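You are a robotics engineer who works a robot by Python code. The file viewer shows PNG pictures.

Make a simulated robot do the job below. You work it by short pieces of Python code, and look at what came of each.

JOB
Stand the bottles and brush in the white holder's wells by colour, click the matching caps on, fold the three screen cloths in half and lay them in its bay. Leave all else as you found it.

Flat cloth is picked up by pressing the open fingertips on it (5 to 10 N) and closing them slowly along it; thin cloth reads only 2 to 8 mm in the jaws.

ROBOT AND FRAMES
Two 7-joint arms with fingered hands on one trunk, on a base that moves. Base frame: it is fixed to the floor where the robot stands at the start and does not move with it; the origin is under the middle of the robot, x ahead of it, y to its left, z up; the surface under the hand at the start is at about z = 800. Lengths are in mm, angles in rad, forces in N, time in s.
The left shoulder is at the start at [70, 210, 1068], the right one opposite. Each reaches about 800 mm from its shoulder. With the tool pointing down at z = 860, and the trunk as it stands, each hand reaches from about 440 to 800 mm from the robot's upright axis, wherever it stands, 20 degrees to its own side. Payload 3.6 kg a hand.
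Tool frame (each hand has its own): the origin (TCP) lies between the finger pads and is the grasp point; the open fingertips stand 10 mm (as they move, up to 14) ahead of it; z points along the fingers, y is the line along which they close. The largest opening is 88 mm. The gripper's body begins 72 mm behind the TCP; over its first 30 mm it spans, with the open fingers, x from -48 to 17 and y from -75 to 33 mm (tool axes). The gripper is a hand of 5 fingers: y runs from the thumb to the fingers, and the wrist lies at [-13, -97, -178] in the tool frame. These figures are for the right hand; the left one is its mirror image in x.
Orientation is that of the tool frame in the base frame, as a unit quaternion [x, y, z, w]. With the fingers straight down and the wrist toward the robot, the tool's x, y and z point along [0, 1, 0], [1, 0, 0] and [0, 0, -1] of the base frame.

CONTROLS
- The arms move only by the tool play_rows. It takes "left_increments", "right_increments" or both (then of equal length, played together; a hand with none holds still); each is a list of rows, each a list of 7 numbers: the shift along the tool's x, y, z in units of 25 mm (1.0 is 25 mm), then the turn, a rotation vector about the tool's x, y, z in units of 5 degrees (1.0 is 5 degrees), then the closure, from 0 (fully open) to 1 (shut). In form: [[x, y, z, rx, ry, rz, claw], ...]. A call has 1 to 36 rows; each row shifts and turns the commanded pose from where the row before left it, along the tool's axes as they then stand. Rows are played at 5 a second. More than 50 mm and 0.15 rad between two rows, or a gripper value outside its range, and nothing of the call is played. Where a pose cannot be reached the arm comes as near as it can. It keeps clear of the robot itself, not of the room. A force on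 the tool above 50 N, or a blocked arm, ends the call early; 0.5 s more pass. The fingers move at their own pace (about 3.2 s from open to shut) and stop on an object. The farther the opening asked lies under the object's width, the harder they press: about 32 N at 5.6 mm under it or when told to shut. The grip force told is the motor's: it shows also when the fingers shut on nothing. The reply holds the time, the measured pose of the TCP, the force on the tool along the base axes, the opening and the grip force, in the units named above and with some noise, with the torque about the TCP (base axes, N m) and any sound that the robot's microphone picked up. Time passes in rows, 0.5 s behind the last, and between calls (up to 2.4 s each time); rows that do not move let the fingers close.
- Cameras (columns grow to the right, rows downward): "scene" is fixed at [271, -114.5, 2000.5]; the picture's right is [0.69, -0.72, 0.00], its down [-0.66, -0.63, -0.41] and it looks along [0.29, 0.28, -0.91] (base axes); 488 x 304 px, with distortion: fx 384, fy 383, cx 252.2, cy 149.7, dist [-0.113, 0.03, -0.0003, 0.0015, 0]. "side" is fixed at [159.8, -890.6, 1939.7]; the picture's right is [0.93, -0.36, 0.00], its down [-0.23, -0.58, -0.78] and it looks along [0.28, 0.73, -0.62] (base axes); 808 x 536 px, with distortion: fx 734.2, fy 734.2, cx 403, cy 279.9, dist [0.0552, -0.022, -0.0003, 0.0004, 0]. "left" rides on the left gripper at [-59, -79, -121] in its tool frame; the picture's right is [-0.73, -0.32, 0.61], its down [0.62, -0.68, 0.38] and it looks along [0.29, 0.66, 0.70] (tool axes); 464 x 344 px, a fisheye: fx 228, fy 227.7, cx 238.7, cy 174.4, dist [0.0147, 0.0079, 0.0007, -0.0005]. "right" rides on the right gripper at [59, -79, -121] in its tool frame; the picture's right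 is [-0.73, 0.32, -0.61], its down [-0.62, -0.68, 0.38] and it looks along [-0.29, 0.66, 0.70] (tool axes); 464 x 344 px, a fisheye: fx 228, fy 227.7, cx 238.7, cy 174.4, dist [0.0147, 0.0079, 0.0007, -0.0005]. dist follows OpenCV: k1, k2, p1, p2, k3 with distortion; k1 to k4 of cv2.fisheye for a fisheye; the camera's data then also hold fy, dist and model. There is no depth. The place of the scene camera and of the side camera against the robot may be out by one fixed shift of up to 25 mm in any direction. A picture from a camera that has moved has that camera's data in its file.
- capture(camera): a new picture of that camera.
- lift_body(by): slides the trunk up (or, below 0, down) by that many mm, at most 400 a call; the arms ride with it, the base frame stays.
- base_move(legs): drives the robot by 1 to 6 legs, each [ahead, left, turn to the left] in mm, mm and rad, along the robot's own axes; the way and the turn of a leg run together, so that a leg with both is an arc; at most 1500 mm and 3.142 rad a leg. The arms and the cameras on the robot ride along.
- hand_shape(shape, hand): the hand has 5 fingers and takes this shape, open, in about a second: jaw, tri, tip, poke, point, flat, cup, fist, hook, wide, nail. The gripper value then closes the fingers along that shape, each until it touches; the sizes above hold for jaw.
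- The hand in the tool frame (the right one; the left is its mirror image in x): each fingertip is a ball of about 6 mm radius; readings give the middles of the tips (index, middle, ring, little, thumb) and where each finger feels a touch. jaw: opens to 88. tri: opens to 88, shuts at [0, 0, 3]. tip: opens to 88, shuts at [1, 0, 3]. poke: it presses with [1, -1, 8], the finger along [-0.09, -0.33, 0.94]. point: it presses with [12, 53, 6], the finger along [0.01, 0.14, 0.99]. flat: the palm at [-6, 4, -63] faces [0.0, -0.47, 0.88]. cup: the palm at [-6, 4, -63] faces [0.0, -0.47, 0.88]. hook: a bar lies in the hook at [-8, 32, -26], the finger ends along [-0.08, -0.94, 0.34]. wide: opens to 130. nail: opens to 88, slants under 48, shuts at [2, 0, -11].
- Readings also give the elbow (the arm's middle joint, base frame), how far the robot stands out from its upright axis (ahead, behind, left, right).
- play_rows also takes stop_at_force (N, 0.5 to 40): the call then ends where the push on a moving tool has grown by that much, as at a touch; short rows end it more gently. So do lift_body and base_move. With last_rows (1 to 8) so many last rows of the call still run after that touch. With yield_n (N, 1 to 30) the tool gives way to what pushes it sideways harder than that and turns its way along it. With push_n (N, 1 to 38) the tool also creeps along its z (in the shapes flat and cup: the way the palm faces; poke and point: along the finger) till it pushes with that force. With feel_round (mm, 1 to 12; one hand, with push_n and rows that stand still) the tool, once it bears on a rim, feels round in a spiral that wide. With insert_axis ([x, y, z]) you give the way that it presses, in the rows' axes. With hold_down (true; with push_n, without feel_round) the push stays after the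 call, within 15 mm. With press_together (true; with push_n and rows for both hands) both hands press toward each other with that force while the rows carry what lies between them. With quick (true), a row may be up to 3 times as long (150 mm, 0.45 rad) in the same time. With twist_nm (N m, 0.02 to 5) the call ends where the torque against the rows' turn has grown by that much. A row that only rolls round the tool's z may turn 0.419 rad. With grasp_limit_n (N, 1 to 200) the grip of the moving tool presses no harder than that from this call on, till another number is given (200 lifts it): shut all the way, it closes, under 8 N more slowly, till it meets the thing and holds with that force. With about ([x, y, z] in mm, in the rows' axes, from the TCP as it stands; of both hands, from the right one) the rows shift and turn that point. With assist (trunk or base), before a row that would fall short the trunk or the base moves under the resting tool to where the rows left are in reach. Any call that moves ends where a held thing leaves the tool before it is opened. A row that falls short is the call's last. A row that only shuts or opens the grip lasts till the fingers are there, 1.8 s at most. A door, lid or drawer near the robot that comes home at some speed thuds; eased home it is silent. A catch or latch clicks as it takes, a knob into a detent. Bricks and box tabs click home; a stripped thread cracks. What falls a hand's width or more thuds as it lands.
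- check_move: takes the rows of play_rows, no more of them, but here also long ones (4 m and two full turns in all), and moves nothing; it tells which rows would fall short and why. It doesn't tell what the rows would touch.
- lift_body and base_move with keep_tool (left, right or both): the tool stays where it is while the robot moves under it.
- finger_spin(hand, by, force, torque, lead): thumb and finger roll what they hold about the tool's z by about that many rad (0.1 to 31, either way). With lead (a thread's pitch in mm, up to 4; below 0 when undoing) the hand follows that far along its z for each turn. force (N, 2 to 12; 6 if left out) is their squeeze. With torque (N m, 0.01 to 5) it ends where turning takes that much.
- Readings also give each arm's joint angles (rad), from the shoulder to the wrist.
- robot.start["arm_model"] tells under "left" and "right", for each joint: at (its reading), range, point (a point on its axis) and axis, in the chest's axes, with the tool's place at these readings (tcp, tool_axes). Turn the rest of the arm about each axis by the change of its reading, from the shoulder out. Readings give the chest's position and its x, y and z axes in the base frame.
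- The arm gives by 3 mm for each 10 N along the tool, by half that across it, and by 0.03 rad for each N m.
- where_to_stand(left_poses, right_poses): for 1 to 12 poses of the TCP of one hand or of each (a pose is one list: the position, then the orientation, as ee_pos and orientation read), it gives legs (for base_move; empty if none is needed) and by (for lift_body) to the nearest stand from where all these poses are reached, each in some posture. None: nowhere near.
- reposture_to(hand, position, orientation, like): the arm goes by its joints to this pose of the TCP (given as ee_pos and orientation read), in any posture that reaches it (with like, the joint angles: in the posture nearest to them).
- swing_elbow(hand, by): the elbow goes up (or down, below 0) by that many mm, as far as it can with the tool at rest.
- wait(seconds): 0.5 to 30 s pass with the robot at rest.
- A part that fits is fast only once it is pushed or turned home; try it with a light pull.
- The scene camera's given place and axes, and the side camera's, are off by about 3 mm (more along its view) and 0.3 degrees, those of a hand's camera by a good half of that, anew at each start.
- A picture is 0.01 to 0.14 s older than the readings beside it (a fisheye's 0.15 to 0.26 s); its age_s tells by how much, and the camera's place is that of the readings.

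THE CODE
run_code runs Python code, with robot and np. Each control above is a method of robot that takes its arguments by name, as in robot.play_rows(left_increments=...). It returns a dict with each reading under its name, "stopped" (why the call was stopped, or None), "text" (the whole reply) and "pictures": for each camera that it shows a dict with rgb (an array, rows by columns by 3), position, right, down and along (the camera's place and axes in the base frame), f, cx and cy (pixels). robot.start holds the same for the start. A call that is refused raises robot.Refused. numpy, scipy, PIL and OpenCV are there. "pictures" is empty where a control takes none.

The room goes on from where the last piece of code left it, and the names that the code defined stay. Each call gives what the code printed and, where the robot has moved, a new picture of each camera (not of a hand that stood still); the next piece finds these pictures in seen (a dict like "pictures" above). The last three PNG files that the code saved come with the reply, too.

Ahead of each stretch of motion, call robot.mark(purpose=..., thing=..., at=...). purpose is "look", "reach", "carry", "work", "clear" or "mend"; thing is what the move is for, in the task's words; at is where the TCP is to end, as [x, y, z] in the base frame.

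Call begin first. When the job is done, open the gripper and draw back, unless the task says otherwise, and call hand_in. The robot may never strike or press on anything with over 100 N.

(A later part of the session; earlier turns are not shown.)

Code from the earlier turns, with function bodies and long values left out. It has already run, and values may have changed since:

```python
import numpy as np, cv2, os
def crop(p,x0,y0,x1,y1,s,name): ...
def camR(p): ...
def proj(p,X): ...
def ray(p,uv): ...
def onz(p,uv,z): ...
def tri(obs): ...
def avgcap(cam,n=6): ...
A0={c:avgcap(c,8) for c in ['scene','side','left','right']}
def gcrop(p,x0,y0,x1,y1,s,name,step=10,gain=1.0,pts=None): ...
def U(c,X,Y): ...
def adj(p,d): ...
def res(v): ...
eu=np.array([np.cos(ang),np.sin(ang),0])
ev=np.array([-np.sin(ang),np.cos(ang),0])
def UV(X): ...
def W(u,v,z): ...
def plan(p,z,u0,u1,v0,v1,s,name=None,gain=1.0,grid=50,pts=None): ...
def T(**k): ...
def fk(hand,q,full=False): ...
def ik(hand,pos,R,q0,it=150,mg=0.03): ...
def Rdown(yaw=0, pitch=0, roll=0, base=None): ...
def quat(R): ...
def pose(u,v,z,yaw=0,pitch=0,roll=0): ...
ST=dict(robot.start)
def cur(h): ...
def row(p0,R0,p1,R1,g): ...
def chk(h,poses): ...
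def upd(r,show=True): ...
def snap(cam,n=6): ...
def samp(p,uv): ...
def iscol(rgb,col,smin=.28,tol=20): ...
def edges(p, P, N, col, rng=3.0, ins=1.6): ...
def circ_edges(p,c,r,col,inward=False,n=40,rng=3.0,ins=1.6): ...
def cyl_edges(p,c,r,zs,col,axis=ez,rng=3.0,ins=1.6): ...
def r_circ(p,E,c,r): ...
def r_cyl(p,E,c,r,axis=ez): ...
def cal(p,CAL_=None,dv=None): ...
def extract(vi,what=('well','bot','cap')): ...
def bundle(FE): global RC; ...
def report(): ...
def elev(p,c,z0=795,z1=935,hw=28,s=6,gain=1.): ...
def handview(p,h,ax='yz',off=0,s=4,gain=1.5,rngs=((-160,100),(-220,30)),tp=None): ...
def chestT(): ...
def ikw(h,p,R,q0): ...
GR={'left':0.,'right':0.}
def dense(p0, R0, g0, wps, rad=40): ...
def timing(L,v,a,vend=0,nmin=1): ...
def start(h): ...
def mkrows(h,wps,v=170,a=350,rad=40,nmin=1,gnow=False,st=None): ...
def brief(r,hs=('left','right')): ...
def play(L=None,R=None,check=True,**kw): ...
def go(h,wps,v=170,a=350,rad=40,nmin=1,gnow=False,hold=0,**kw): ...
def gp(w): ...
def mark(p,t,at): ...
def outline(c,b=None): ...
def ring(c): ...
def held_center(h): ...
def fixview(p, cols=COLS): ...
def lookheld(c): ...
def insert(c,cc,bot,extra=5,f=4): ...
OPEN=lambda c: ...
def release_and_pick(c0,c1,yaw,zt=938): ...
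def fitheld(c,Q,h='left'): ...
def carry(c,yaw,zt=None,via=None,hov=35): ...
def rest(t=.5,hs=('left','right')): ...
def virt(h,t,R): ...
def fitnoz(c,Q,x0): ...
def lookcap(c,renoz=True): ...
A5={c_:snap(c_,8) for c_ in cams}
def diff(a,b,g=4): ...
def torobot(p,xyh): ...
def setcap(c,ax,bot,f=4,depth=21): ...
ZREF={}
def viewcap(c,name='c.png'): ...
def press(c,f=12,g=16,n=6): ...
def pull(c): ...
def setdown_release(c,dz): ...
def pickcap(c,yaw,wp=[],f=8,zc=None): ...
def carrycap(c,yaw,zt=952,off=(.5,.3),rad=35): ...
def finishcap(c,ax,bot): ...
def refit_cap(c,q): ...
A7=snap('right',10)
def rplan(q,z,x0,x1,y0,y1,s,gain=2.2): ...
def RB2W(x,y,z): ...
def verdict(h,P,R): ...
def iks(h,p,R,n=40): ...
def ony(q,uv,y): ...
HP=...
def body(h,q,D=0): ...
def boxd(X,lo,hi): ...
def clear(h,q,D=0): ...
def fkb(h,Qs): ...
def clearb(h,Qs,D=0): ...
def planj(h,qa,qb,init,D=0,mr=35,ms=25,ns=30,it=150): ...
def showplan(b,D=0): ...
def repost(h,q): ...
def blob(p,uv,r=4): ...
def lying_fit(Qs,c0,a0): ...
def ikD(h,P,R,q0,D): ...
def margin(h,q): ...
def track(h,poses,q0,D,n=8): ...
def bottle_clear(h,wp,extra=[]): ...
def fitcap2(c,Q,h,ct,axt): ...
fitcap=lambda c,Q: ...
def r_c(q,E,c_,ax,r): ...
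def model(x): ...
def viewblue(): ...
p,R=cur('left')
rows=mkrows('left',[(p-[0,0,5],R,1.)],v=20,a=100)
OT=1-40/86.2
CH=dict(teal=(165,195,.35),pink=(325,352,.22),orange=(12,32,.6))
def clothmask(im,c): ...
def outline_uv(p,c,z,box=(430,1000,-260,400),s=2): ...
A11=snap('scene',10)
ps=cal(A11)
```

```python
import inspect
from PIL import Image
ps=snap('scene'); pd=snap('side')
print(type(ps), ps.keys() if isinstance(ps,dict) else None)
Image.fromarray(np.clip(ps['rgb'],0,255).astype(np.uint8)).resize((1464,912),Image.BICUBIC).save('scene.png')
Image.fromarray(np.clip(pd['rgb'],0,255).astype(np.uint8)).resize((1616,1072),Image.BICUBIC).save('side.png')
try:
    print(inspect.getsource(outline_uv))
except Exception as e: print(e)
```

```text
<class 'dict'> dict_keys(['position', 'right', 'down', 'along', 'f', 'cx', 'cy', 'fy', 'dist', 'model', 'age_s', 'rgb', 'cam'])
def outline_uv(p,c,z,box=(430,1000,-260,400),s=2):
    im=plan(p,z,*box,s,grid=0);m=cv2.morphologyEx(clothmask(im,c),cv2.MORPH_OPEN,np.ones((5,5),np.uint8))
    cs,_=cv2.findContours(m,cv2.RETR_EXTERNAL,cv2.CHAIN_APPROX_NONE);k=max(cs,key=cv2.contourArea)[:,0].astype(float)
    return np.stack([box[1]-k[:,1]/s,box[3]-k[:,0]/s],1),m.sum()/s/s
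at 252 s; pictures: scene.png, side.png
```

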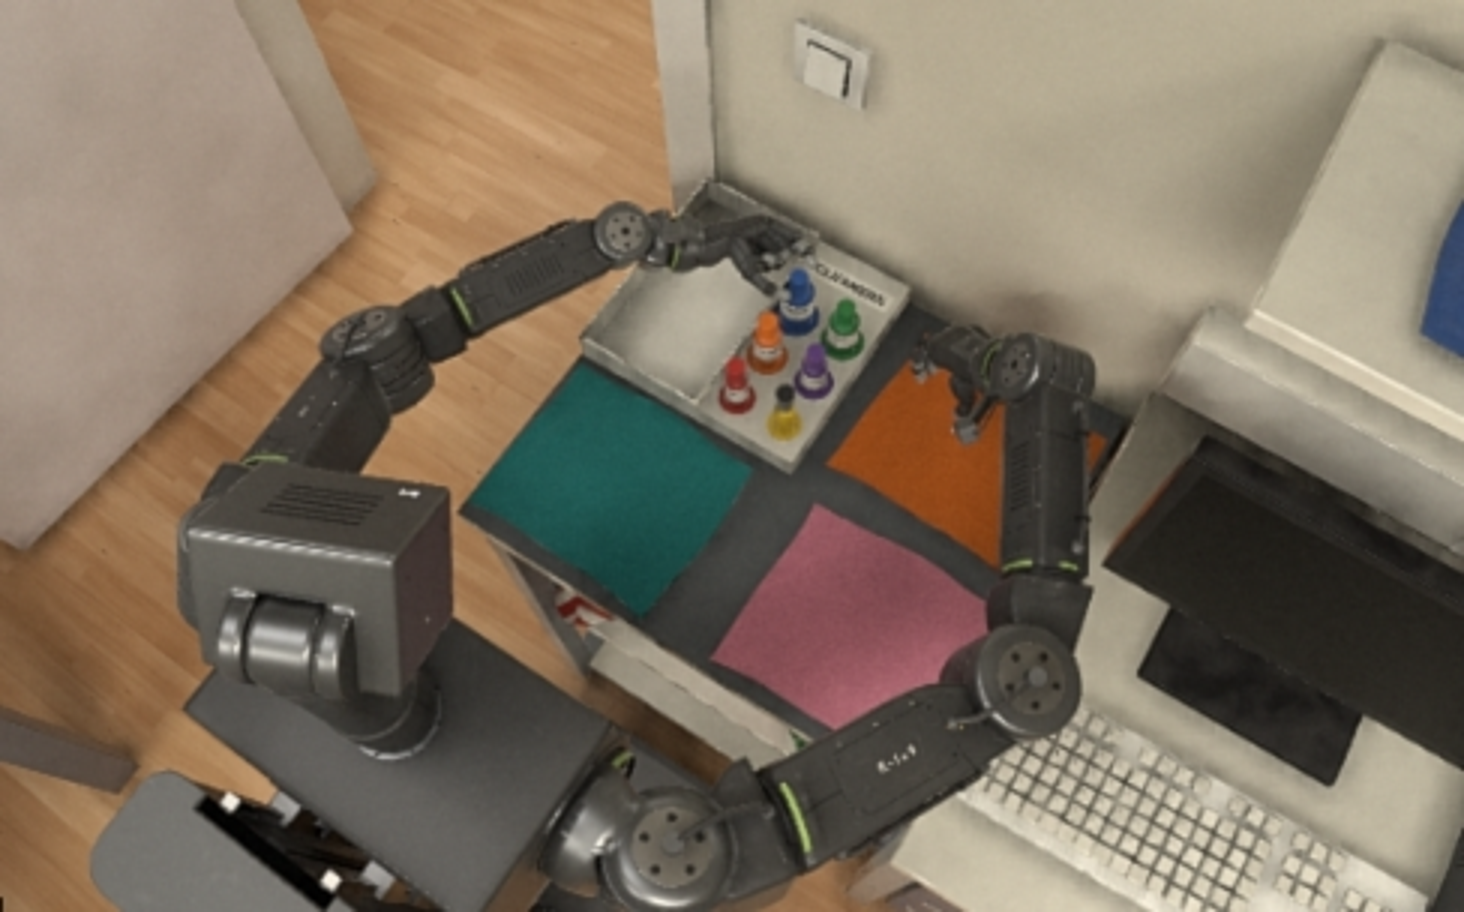

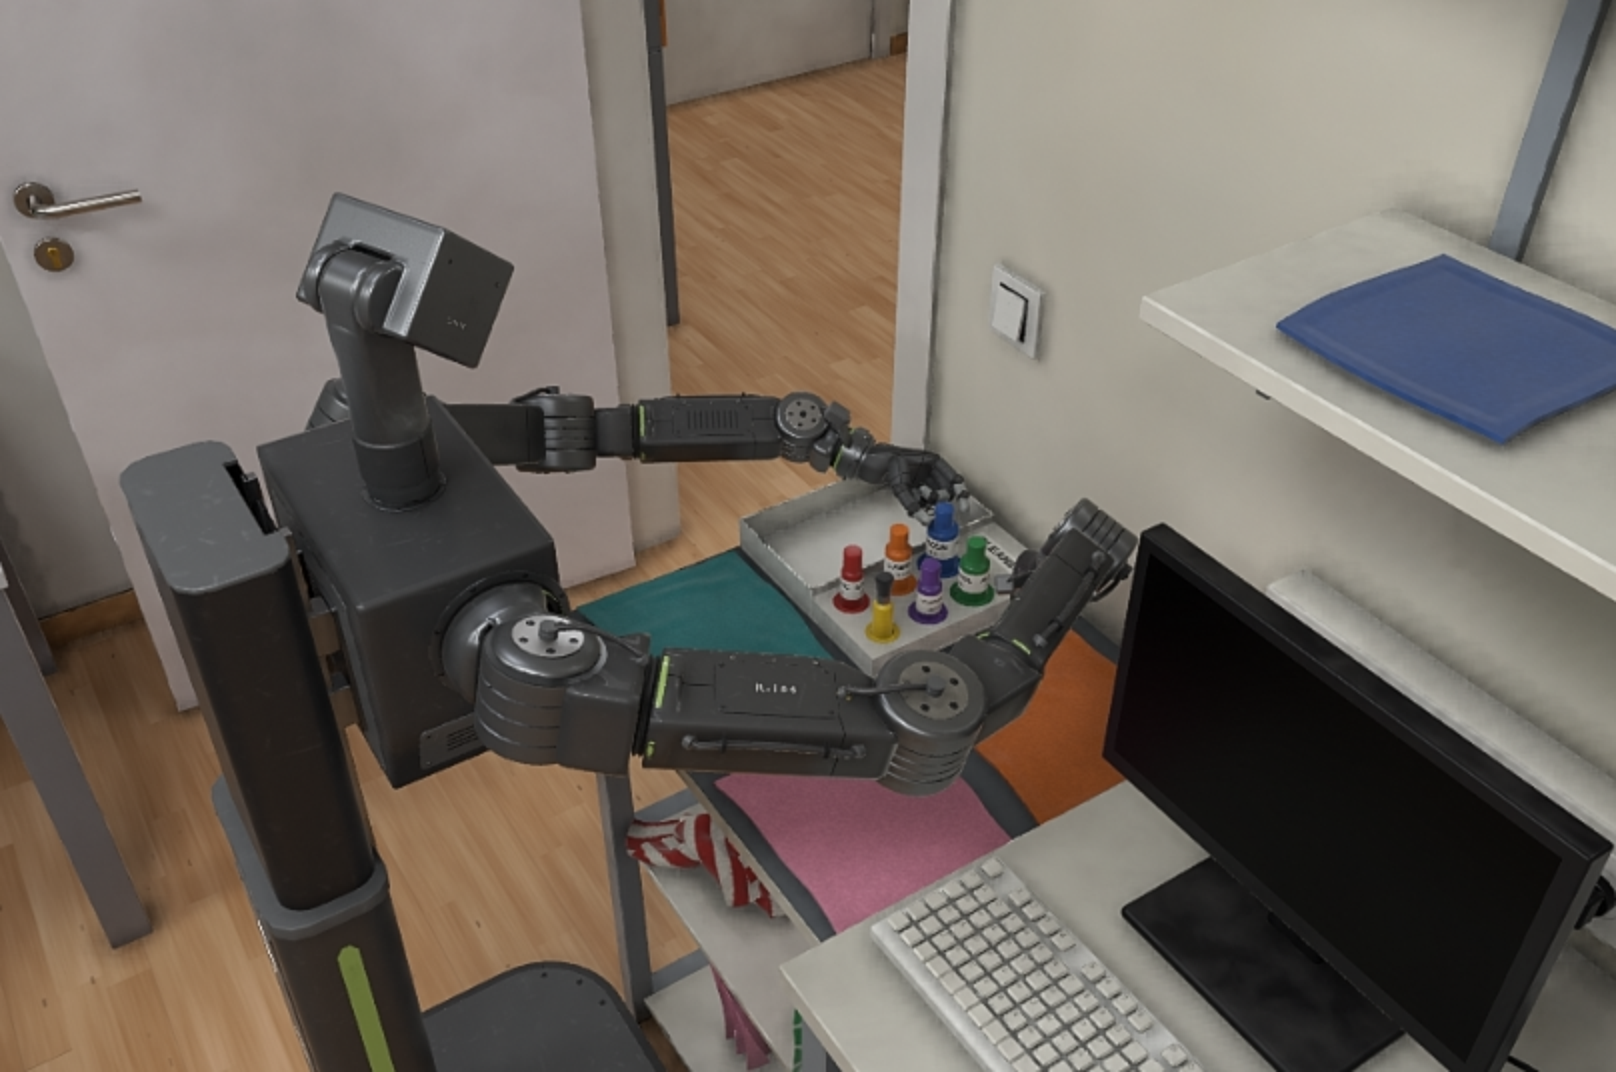

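```python
qs=cal(ps); qd=cal(pd)
a=plan(qs,805,430,1000,-260,400,1.6,gain=1.3); b=plan(qd,805,430,1000,-260,400,1.6,gain=1.3)
Image.fromarray(a).save('plan_s.png');Image.fromarray(b).save('plan_d.png')
im=plan(qs,805,560,600,-120,-80,1,grid=0);h=cv2.cvtColor(im.astype(np.float32)/255,cv2.COLOR_RGB2HSV);print(h.reshape(-1,3).mean(0),h.reshape(-1,3).std(0))
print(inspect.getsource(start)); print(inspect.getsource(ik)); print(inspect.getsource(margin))
print(HP.shape); print(np.round(HP))
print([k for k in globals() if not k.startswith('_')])
```

```text
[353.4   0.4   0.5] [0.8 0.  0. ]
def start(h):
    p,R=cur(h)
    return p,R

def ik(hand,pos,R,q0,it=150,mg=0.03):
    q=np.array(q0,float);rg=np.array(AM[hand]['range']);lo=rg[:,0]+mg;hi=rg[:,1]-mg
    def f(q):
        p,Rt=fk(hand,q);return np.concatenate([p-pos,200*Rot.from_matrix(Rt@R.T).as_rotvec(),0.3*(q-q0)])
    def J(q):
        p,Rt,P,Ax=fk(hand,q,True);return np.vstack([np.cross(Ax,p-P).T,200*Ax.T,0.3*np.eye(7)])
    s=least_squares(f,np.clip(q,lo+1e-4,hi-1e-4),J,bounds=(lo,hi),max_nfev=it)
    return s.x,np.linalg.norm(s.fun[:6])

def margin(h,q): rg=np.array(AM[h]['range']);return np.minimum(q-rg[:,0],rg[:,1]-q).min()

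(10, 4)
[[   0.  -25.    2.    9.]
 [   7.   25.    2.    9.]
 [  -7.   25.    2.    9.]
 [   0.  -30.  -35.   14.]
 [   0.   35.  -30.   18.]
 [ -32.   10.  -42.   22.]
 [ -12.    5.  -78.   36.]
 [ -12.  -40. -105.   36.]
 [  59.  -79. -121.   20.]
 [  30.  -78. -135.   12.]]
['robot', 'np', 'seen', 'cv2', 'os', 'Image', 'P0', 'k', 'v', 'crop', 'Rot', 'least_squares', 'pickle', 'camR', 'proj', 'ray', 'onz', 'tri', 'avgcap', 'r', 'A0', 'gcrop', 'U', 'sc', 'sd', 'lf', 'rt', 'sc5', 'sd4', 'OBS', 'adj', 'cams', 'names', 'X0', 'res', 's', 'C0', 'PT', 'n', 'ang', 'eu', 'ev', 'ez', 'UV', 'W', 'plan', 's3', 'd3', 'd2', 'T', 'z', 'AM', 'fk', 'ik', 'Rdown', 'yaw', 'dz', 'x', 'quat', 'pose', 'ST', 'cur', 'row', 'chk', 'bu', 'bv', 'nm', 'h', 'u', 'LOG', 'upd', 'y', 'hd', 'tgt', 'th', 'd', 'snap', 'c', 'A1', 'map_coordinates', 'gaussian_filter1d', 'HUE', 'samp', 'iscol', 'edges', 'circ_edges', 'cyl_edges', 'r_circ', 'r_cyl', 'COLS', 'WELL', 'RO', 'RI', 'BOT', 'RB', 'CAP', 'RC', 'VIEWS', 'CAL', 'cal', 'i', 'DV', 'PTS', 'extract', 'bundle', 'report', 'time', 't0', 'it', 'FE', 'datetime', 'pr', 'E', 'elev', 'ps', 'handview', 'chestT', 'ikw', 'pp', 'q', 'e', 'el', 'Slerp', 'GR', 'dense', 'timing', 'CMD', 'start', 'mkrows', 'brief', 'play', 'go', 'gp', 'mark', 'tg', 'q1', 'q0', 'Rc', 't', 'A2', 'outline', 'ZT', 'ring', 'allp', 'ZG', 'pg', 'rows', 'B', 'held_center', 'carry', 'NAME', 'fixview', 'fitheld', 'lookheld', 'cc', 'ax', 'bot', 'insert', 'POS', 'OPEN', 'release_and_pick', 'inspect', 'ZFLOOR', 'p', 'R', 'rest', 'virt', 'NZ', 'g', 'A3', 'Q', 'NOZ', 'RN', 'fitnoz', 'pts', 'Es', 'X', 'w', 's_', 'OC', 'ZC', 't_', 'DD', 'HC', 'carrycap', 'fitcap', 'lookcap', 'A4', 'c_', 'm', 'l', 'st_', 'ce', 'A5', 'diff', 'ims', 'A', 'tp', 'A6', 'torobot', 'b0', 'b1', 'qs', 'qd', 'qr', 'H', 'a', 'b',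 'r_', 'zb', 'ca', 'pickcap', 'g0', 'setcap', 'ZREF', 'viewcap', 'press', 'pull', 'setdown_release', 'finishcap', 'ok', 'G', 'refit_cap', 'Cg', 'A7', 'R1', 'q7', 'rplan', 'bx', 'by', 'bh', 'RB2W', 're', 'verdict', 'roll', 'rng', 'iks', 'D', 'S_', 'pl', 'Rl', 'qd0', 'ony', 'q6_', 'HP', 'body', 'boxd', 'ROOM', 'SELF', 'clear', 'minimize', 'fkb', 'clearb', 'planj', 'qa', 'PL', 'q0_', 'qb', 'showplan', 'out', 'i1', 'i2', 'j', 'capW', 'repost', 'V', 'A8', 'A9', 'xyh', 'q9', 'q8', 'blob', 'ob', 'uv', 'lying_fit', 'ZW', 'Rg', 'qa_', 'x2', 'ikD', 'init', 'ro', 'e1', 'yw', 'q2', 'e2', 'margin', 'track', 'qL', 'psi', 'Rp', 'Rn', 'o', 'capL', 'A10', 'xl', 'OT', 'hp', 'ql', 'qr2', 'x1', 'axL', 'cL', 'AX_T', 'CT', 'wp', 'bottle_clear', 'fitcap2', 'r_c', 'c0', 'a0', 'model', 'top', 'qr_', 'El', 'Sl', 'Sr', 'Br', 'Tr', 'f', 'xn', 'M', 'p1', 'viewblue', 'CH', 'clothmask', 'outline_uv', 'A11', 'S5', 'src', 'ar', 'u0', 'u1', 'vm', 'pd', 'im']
at 252 s; pictures: plan_s.png, plan_d.png
```

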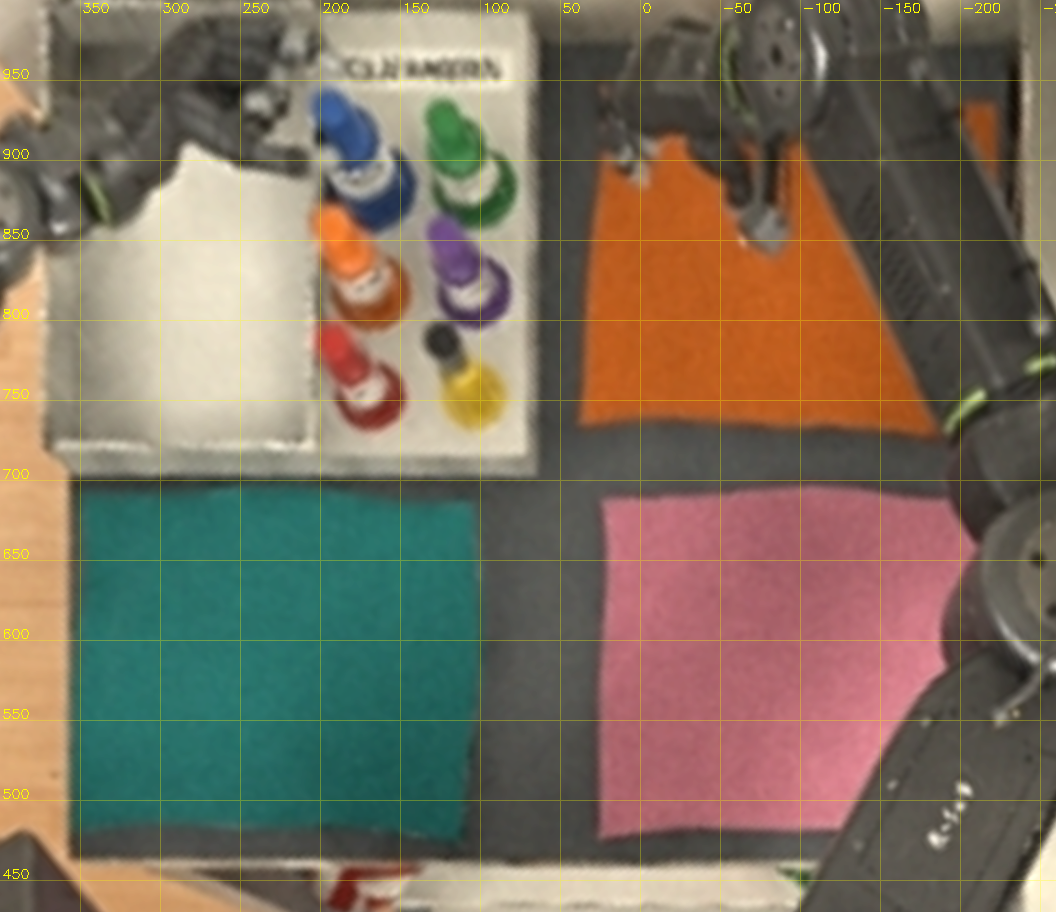

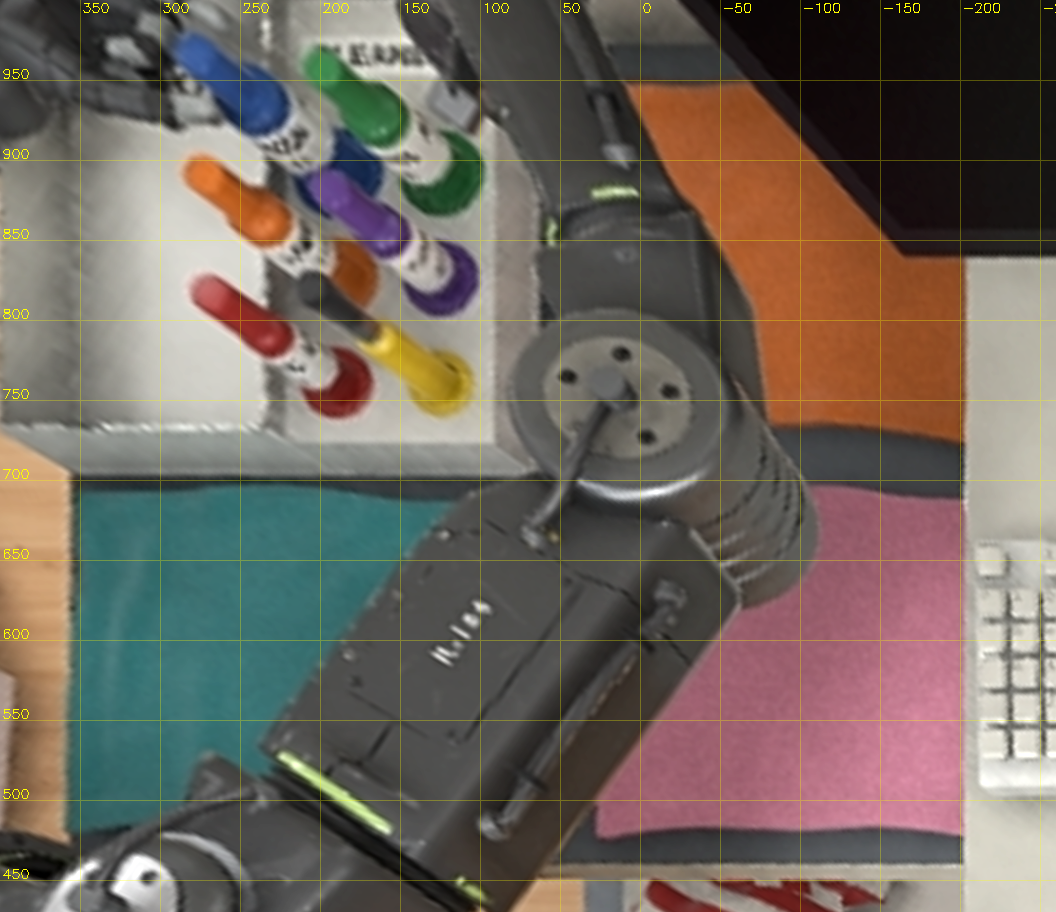

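```python
CH['pink']=(335,360,.22)
qLn=ST['left_joint angles'];qRn=ST['right_joint angles']
def tst(h,lst,D,q0):
    q=np.array(q0,float)
    for nm,p,R in lst:
        q,e=ikD(h,W(*p),R,q,D)
        print('  ',h,nm,'err %.1f'%e,'mg %.2f'%margin(h,q),q.round(2).tolist())
Ll=[('teal',(657,226,812),Rdown(-90)),('up',(657,226,970),Rdown(-90)),('bayup',(908,215,970),Rdown(-85,0,15)),('bay',(908,315,830),Rdown(-85,0,15)),('bay20',(908,315,830),Rdown(-85,20,20)),('bay25',(908,315,830),Rdown(-85,30,30)),('pink',(675,-100,812),Rdown(-90)),('pinkup',(675,-100,970),Rdown(-90)),('or',(735,-93,812),Rdown(-90))]
Rl_=[('teal',(503,230,812),Rdown(90)),('drag',(483,230,815),Rdown(90)),('up',(483,230,970),Rdown(90)),('bayup',(735,215,970),Rdown(90)),('bay',(735,315,830),Rdown(90)),('bay-15',(735,315,830),Rdown(90,-15)),('pink',(502,-100,812),Rdown(90)),('pinkup',(502,-100,970),Rdown(90)),('or',(755,-93,812),Rdown(90))]
for D in(-120,-70,-20):
    print('D',D);tst('left',Ll,D,qLn);tst('right',Rl_,D,qRn)
print(Rdown(-90,0,15)[:,2]@eu, Rdown(-90,20,0)[:,2]@ev, Rdown(90,0,15)[:,2]@eu)
```

```text
D -120
   left teal err 0.0 mg 0.49 [0.96, 0.77, -1.36, 1.65, 1.63, -0.93, -0.91]
   left up err 0.0 mg 0.25 [1.22, 0.86, -1.25, 1.86, 1.75, -1.16, -0.67]
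   left bayup err 0.0 mg 0.22 [1.45, 0.08, -1.19, 0.25, 1.79, -1.2, -1.54]
   left bay err 22.1 mg 0.16 [1.21, 0.2, -1.04, 0.19, 1.77, -1.06, -1.87]
   left bay20 err 26.0 mg 0.16 [1.11, 0.25, -0.63, 0.19, 1.82, -1.11, -2.1]
   left bay25 err 19.1 mg 0.16 [1.02, 0.25, -0.34, 0.19, 1.83, -1.11, -2.32]
   left pink err 0.0 mg 0.08 [0.84, -0.32, -0.93, 0.81, 0.94, -1.1, -0.8]
   left pinkup err 0.0 mg 0.03 [1.05, -0.27, -0.9, 1.11, 1.02, -1.38, -0.51]
   left or err 12.0 mg 0.03 [1.17, -0.37, -1.57, 0.38, 1.86, -0.84, -1.06]
   right teal err 0.0 mg 0.39 [0.8, 0.32, -1.47, 1.93, 0.86, -1.03, -0.04]
   right drag err 0.0 mg 0.36 [0.77, 0.32, -1.48, 1.99, 0.8, -1.06, 0.01]
   right up err 0.0 mg 0.06 [1.03, 0.24, -1.27, 2.2, 1.07, -1.36, 0.22]
   right bayup err 0.0 mg 0.09 [1.18, 0.09, -1.04, 1.2, 1.39, -1.32, -0.64]
   right bay err 0.1 mg 0.03 [1.18, -0.37, -1.43, 0.35, 1.76, -0.95, -1.08]
   right bay-15 err 19.3 mg 0.03 [1.23, -0.37, -1.57, 0.49, 1.58, -1.0, -0.79]
   right pink err 0.0 mg 0.36 [1.02, 1.36, -1.71, 2.15, 1.7, -0.65, -1.07]
   right pinkup err 0.0 mg 0.12 [1.29, 1.54, -1.45, 2.39, 1.94, -1.01, -0.88]
   right or err 0.0 mg 0.30 [1.13, 0.68, -1.44, 1.04, 2.02, -1.12, -1.46]
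D -70
   left teal err 0.0 mg 0.41 [1.02, 0.81, -1.31, 1.75, 1.64, -1.0, -0.82]
   left up err 0.0 mg 0.16 [1.3, 0.85, -1.19, 1.87, 1.81, -1.25, -0.62]
   left bayup err 0.0 mg 0.16 [1.52, 0.12, -1.2, 0.35, 1.78, -1.25, -1.44]
   left bay err 12.6 mg 0.16 [1.3, 0.21, -1.06, 0.19, 1.77, -1.15, -1.81]
   left bay20 err 13.8 mg 0.16 [1.19, 0.27, -0.68, 0.19, 1.83, -1.19, -2.03]
   left bay25 err 4.5 mg 0.16 [1.1, 0.27, -0.42, 0.19, 1.87, -1.17, -2.23]
   left pink err 0.0 mg 0.14 [0.92, -0.26, -0.99, 0.96, 1.0, -1.18, -0.66]
   left pinkup err 0.0 mg 0.03 [1.21, -0.24, -0.97, 1.13, 1.18, -1.38, -0.42]
   left or err 1.9 mg 0.03 [1.27, -0.37, -1.56, 0.42, 1.89, -0.93, -0.99]
   right teal err 0.0 mg 0.31 [0.9, 0.31, -1.45, 2.03, 0.93, -1.1, 0.05]
   right drag err 0.0 mg 0.28 [0.88, 0.31, -1.46, 2.09, 0.87, -1.14, 0.11]
   right up err 0.0 mg 0.03 [1.18, 0.21, -1.22, 2.21, 1.21, -1.38, 0.3]
   right bayup err 0.0 mg 0.04 [1.28, 0.09, -1.04, 1.21, 1.46, -1.37, -0.59]
   right bay err 0.0 mg 0.13 [1.15, -0.28, -1.14, 0.64, 1.38, -1.09, -0.86]
   right bay-15 err 12.1 mg 0.03 [1.34, -0.37, -1.57, 0.52, 1.64, -1.09, -0.75]
   right pink err 0.0 mg 0.25 [1.16, 1.44, -1.71, 2.26, 1.74, -0.75, -1.01]
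   right pinkup err 0.0 mg 0.11 [1.46, 1.55, -1.42, 2.4, 2.06, -1.13, -0.82]
   right or err 0.0 mg 0.27 [1.23, 0.75, -1.47, 1.16, 2.04, -1.15, -1.37]
D -20
   left teal err 0.0 mg 0.32 [1.09, 0.84, -1.26, 1.81, 1.67, -1.09, -0.74]
   left up err 0.0 mg 0.07 [1.38, 0.83, -1.13, 1.85, 1.87, -1.34, -0.57]
   left bayup err 0.7 mg 0.09 [1.64, 0.06, -1.36, 0.2, 1.97, -1.32, -1.48]
   left bay err 6.1 mg 0.16 [1.4, 0.22, -1.25, 0.19, 1.93, -1.22, -1.76]
   left bay20 err 4.6 mg 0.16 [1.29, 0.29, -0.91, 0.19, 2.03, -1.24, -1.96]
   left bay25 err 0.0 mg 0.34 [1.07, 0.44, -0.76, 0.56, 2.14, -1.07, -2.0]
   left pink err 0.0 mg 0.24 [1.19, -0.16, -1.32, 1.06, 1.38, -1.05, -0.48]
   left pinkup err 0.0 mg 0.14 [1.46, -0.18, -1.18, 1.1, 1.5, -1.27, -0.36]
   left or err 0.0 mg 0.08 [1.25, -0.32, -1.22, 0.59, 1.49, -1.08, -0.83]
   right teal err 0.0 mg 0.25 [1.02, 0.3, -1.42, 2.1, 1.02, -1.16, 0.14]
   right drag err 0.0 mg 0.22 [1.01, 0.29, -1.43, 2.16, 0.98, -1.19, 0.2]
   right up err 0.0 mg 0.03 [1.34, 0.2, -1.17, 2.19, 1.36, -1.38, 0.35]
   right bayup err 0.0 mg 0.03 [1.41, 0.1, -1.09, 1.19, 1.58, -1.38, -0.55]
   right bay err 0.0 mg 0.18 [1.25, -0.22, -1.21, 0.76, 1.47, -1.13, -0.75]
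   right bay-15 err 7.7 mg 0.03 [1.44, -0.37, -1.57, 0.54, 1.71, -1.17, -0.72]
   right pink err 0.0 mg 0.17 [1.3, 1.5, -1.68, 2.34, 1.82, -0.87, -0.95]
   right pinkup err 0.0 mg 0.14 [1.62, 1.53, -1.38, 2.38, 2.17, -1.25, -0.75]
   right or err 0.0 mg 0.22 [1.33, 0.79, -1.5, 1.24, 2.07, -1.19, -1.29]
0.25881904510252074 -0.34202014332566866 -0.25881904510252074
at 252 s; pictures: none, as the robot has not moved
```

```python
pL,RL=cur('left');pR,RR=cur('right')
wl=[(pL-RL[:,2]*55,RL,GR['left'],30),(W(800,250,965),Rdown(-35,0,-40),gp(60),60),(W(662,227,885),Rdown(-90),gp(70))]
wr=[(W(660,-10,925),Rdown(78),gp(56),80),(W(503,230,880),Rdown(90),gp(56),40),(W(503,230,835),Rdown(90),gp(56))]
print(bottle_clear('left',wl)); print(bottle_clear('right',wr))
Lr=mkrows('left',wl,v=150,a=300);Rr=mkrows('right',wr,v=170,a=300)
n=max(len(Lr),len(Rr));Lr=mkrows('left',wl,v=150,a=300,nmin=n);Rr=mkrows('right',wr,v=170,a=300,nmin=n);print(n)
print(robot.check_move(left_increments=Lr,right_increments=Rr)['text'])
print(track('left',[(pL,RL)]+[(w[0],w[1]) for w in wl],qLn,-70));print(track('right',[(pR,RR)]+[(w[0],w[1]) for w in wr],qRn,-70))
```

```text
[ 4.  8. 14. 29. 42. 47. 54. 66. 68. 63. 50. 33.]
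[ 83.  77.  69.  60.  72.  75. 113. 152. 175. 186. 184. 184.]
23
every row is in reach
left fingertips at the last pose, as now bent (base frame): [[608.0, 328.0, 882.0], [610.0, 358.0, 925.0], [623.0, 364.0, 932.0], [633.0, 367.0, 938.0], [598.0, 380.0, 883.0]]
right fingertips at the last pose, as now bent (base frame): [[434.0, 350.0, 832.0], [448.0, 354.0, 832.0], [469.0, 324.0, 881.0], [477.0, 325.0, 887.0], [453.0, 297.0, 832.0]]
(np.float64(0.0), np.float64(0.23), [[0.98, 0.53, -0.94, 1.03, 2.1, -0.66, 0.17], [1.22, 0.66, -1.07, 1.16, 1.96, -1.16, -0.07], [1.09, 0.82, -1.18, 1.81, 1.68, -1.16, -0.72]])
(np.float64(0.0), np.float64(0.31), [[1.29, 0.96, -1.33, 1.93, 1.71, -1.05, -0.49], [1.2, 0.31, -1.52, 2.12, 1.1, -1.06, 0.23], [1.13, 0.32, -1.59, 2.06, 1.01, -0.99, 0.2]])
at 252 s; pictures: scene, side
```

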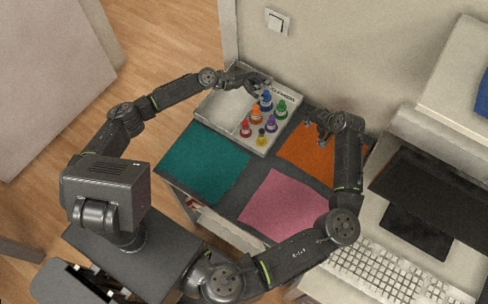

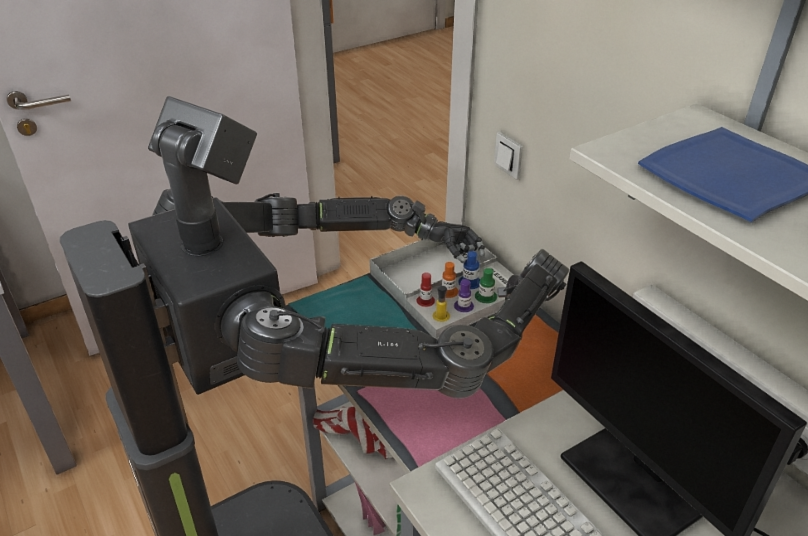

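```python
wl=[(pL-RL[:,2]*55,RL,GR['left'],30),(W(800,250,965),Rdown(-35,0,-40),gp(60),60),(W(668,228,935),Rdown(-85,0,-3),gp(75),35),(W(660,227,885),Rdown(-90),gp(80))]
Lr=mkrows('left',wl,v=160,a=300);Rr=mkrows('right',wr,v=170,a=300)
n=max(len(Lr),len(Rr));Lr=mkrows('left',wl,v=160,a=300,nmin=n);Rr=mkrows('right',wr,v=170,a=300,nmin=n)
mark('reach','teal screen cloth',W(503,230,835))
play(L=Lr,R=Rr)
r=upd(robot.hand_shape(shape='tri',hand='left'),False);GR['left']=0;brief(r)
ps=snap('scene');pr=snap('right');pl=snap('left')
a=plan(cal(ps),805,440,740,60,390,2.2,gain=1.5);b=plan(cal(pr),805,440,740,60,390,2.2,gain=1.5);c=plan(cal(pl),805,440,740,60,390,2.2,gain=1.5)
Image.fromarray(np.hstack([a,b,c])).save('plans.png')
```

```text
left uvz [660.3 227.  885.3] yaw -90.1 tilt 0.4 F [-2.1 -2.5 -4.2] T [-0.05, -0.21, 0.1] gap 78.3 ff 0.0 q [1.1, 0.83, -1.18, 1.84, 1.68, -1.16, -0.7]
right uvz [502.7 230.8 835.1] yaw 89.9 tilt 0.4 F [-2.9  2.1 -0.7] T [-0.29, -0.31, -0.18] gap 56.3 ff 0.0 q [1.13, 0.32, -1.59, 2.08, 0.99, -1.0, 0.21]
   > left joints allow a turn about the tool's z of: [1.396, -3.491]
   > right joints allow a turn about the tool's z of: [0.698, -1.745]
left uvz [660.3 226.8 885.2] yaw -90.1 tilt 0.3 F [-2.3 -2.6 -4.6] T [-0.06, -0.23, 0.09] gap 82.9 ff 0.1 q [1.1, 0.83, -1.18, 1.84, 1.68, -1.16, -0.7]
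right uvz [502.7 230.8 835.1] yaw 89.8 tilt 0.5 F [-3.1  1.9 -0.8] T [-0.23, -0.31, -0.18] gap 56.3 ff 0.0 q [1.13, 0.32, -1.59, 2.08, 0.99, -1.0, 0.21]
at 258 s; pictures: scene, right, left, side
```

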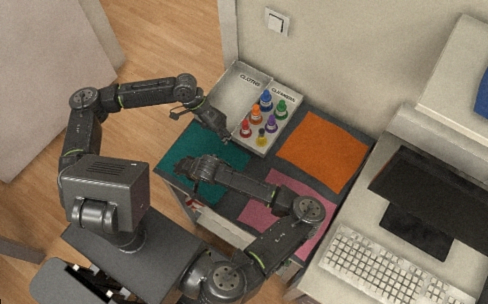

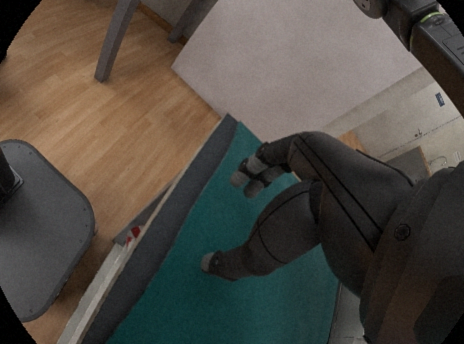

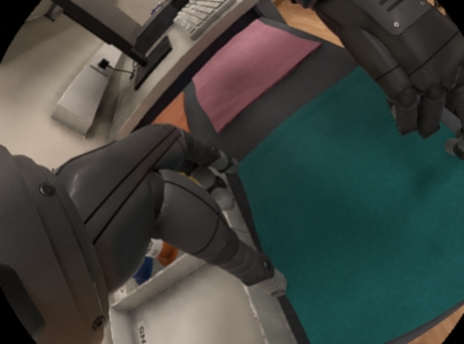

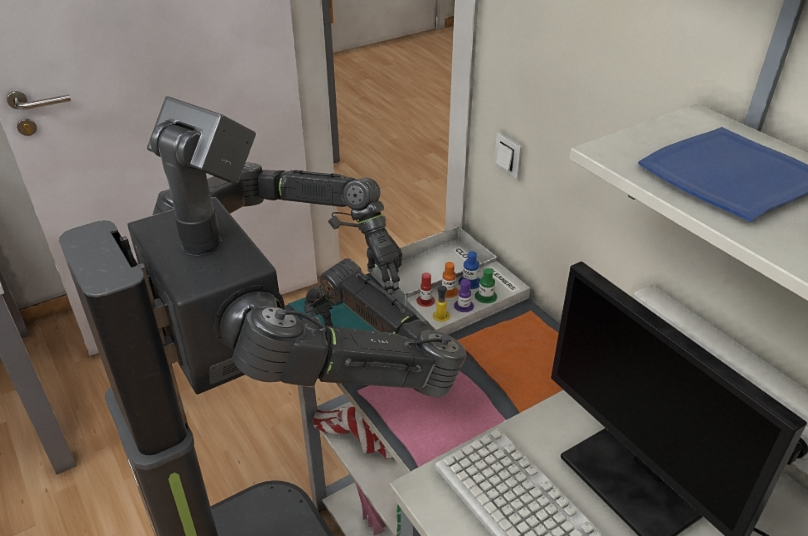

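View plans.png

```text
The path plans.png is not an absolute path, it should start with `/`. Maybe you meant /plans.png?
```

```python
print(os.getcwd())
Image.fromarray(np.hstack([a,b,c])).save('plans2.png')
```

```text
/workdir/runs/start0
at 258 s; pictures: none, as the robot has not moved
```

```python
Image.fromarray(a).save('pa.png');Image.fromarray(b).save('pb.png');Image.fromarray(c).save('pc.png')
```

```text
at 258 s; pictures: pa.png, pb.png, pc.png
```

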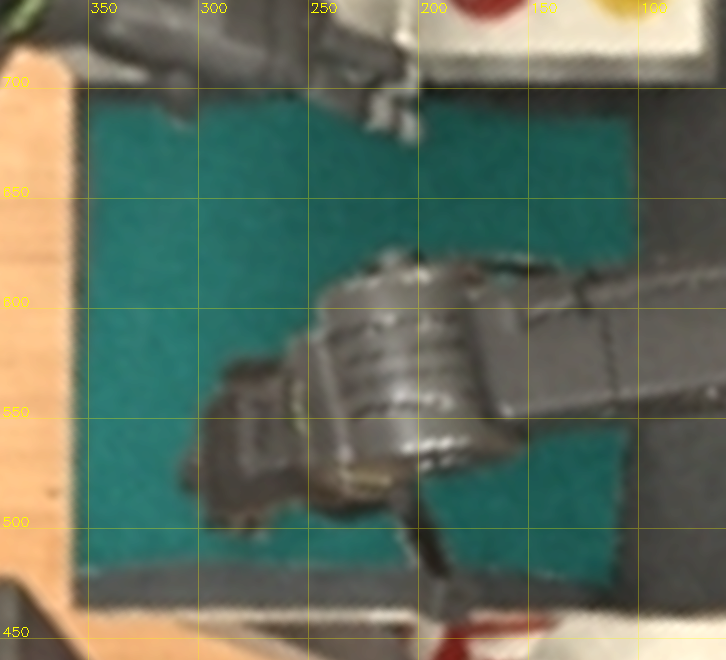

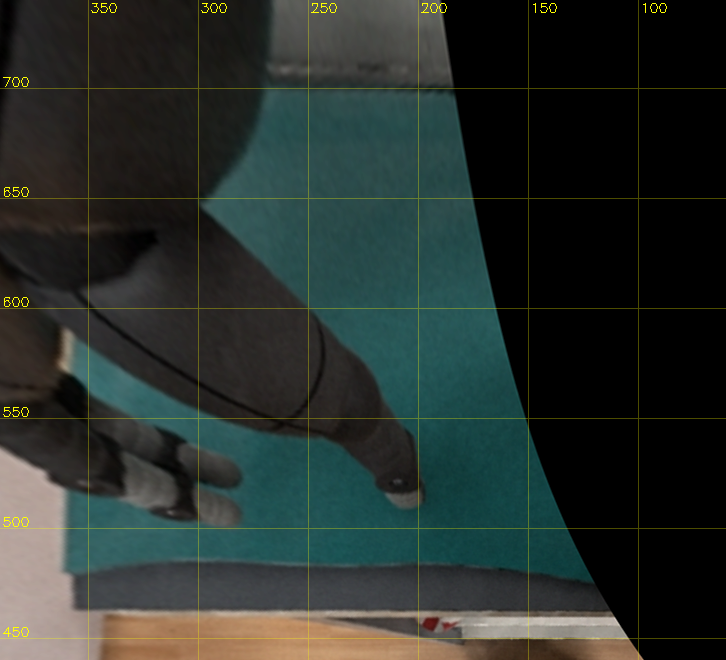

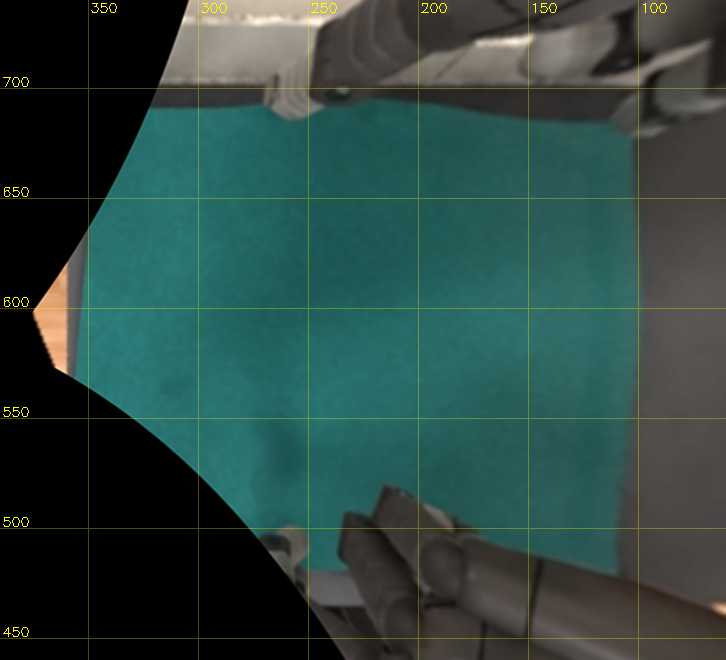

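```python
mark('reach','teal screen cloth',W(503,233,812))
go('right',[(W(503,233,820),Rdown(90),gp(56),5),(W(503,233,805),Rdown(90),gp(56))],v=40,a=150,stop_at_force=4,grasp_limit_n=200)
def pinchrows(g0,n=11,pre=2,post=3):
    return [[0]*6+[g0]]*pre+[[0]*6+[float(g)] for g in np.linspace(g0,1,n+1)[1:]]+[[0]*6+[1.0]]*post
mark('work','teal screen cloth',W(503,233,812))
r=play(R=pinchrows(gp(56)),push_n=7,check=False)
print(ST['right_fingertips'])
```

```text
STOPPED: stopped in row 6 (right hand): the force on the tool changed by as much as was asked; the commanded pose now lies on the row's line, as far along as the tool got
right uvz [502.6 232.8 813.1] yaw 90.4 tilt 0.5 F [-0.4  0.1  1.1] T [-0.01, -0.01, 0.02] gap 54.0 ff 0.1 q [1.1, 0.32, -1.63, 2.03, 0.98, -0.95, 0.17]
   > right joints allow a turn about the tool's z of: [0.698, -1.745]
   > stopped in row 6 (right hand): the force on the tool changed by as much as was asked; the commanded pose now lies on the row's line, as far along as the tool got
right uvz [501.2 233.6 811.6] yaw 90.4 tilt 0.6 F [-2.4 -0.4  8.3] T [0.09, 0.15, 0.07] gap 5.3 ff 32.5 q [1.09, 0.32, -1.63, 2.03, 0.98, -0.94, 0.17]
   > left_mean force: [-1.27, -2.75, -4.67]
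   > right_mean force: [-0.2, 0.93, 6.52]
   > right joints allow a turn about the tool's z of: [0.698, -1.745]
[[7.8, 9.1, 2.5], [-7.4, 8.1, 2.0], [-20.9, -3.2, -54.8], [-31.3, -5.3, -60.2], [-0.2, -3.2, 0.2]]
at 267 s; pictures: scene, right, side
```

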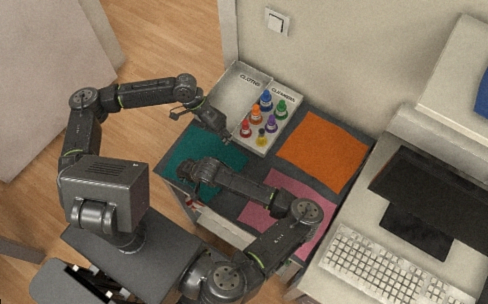

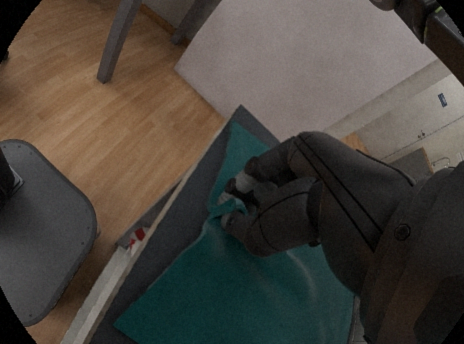

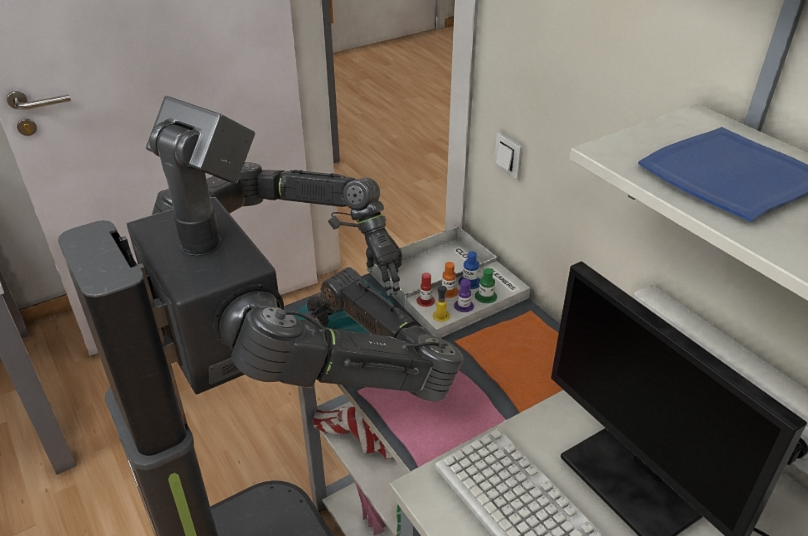

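```python
def big(p,name,s=3,gain=1.8,box=None):
    im=p['rgb'] if box is None else p['rgb'][box[1]:box[3],box[0]:box[2]]
    im=cv2.resize(np.clip(im*float(gain),0,255).astype(np.uint8),None,fx=s,fy=s,interpolation=cv2.INTER_CUBIC);Image.fromarray(im).save(name);return im
ps=snap('scene');pr=snap('right');pl=snap('left')
big(pr,'r.png',3,2.0);big(pl,'l.png',3,1.8)
a=plan(cal(ps),805,440,740,60,390,1.6,gain=1.5);b=plan(cal(pr),805,440,740,60,390,1.6,gain=1.8);c=plan(cal(pl),805,440,740,60,390,1.6,gain=1.5)
Image.fromarray(np.hstack([a,b,c])).save('plans.png')
```

```text
at 270 s; pictures: r.png, l.png, plans.png
```

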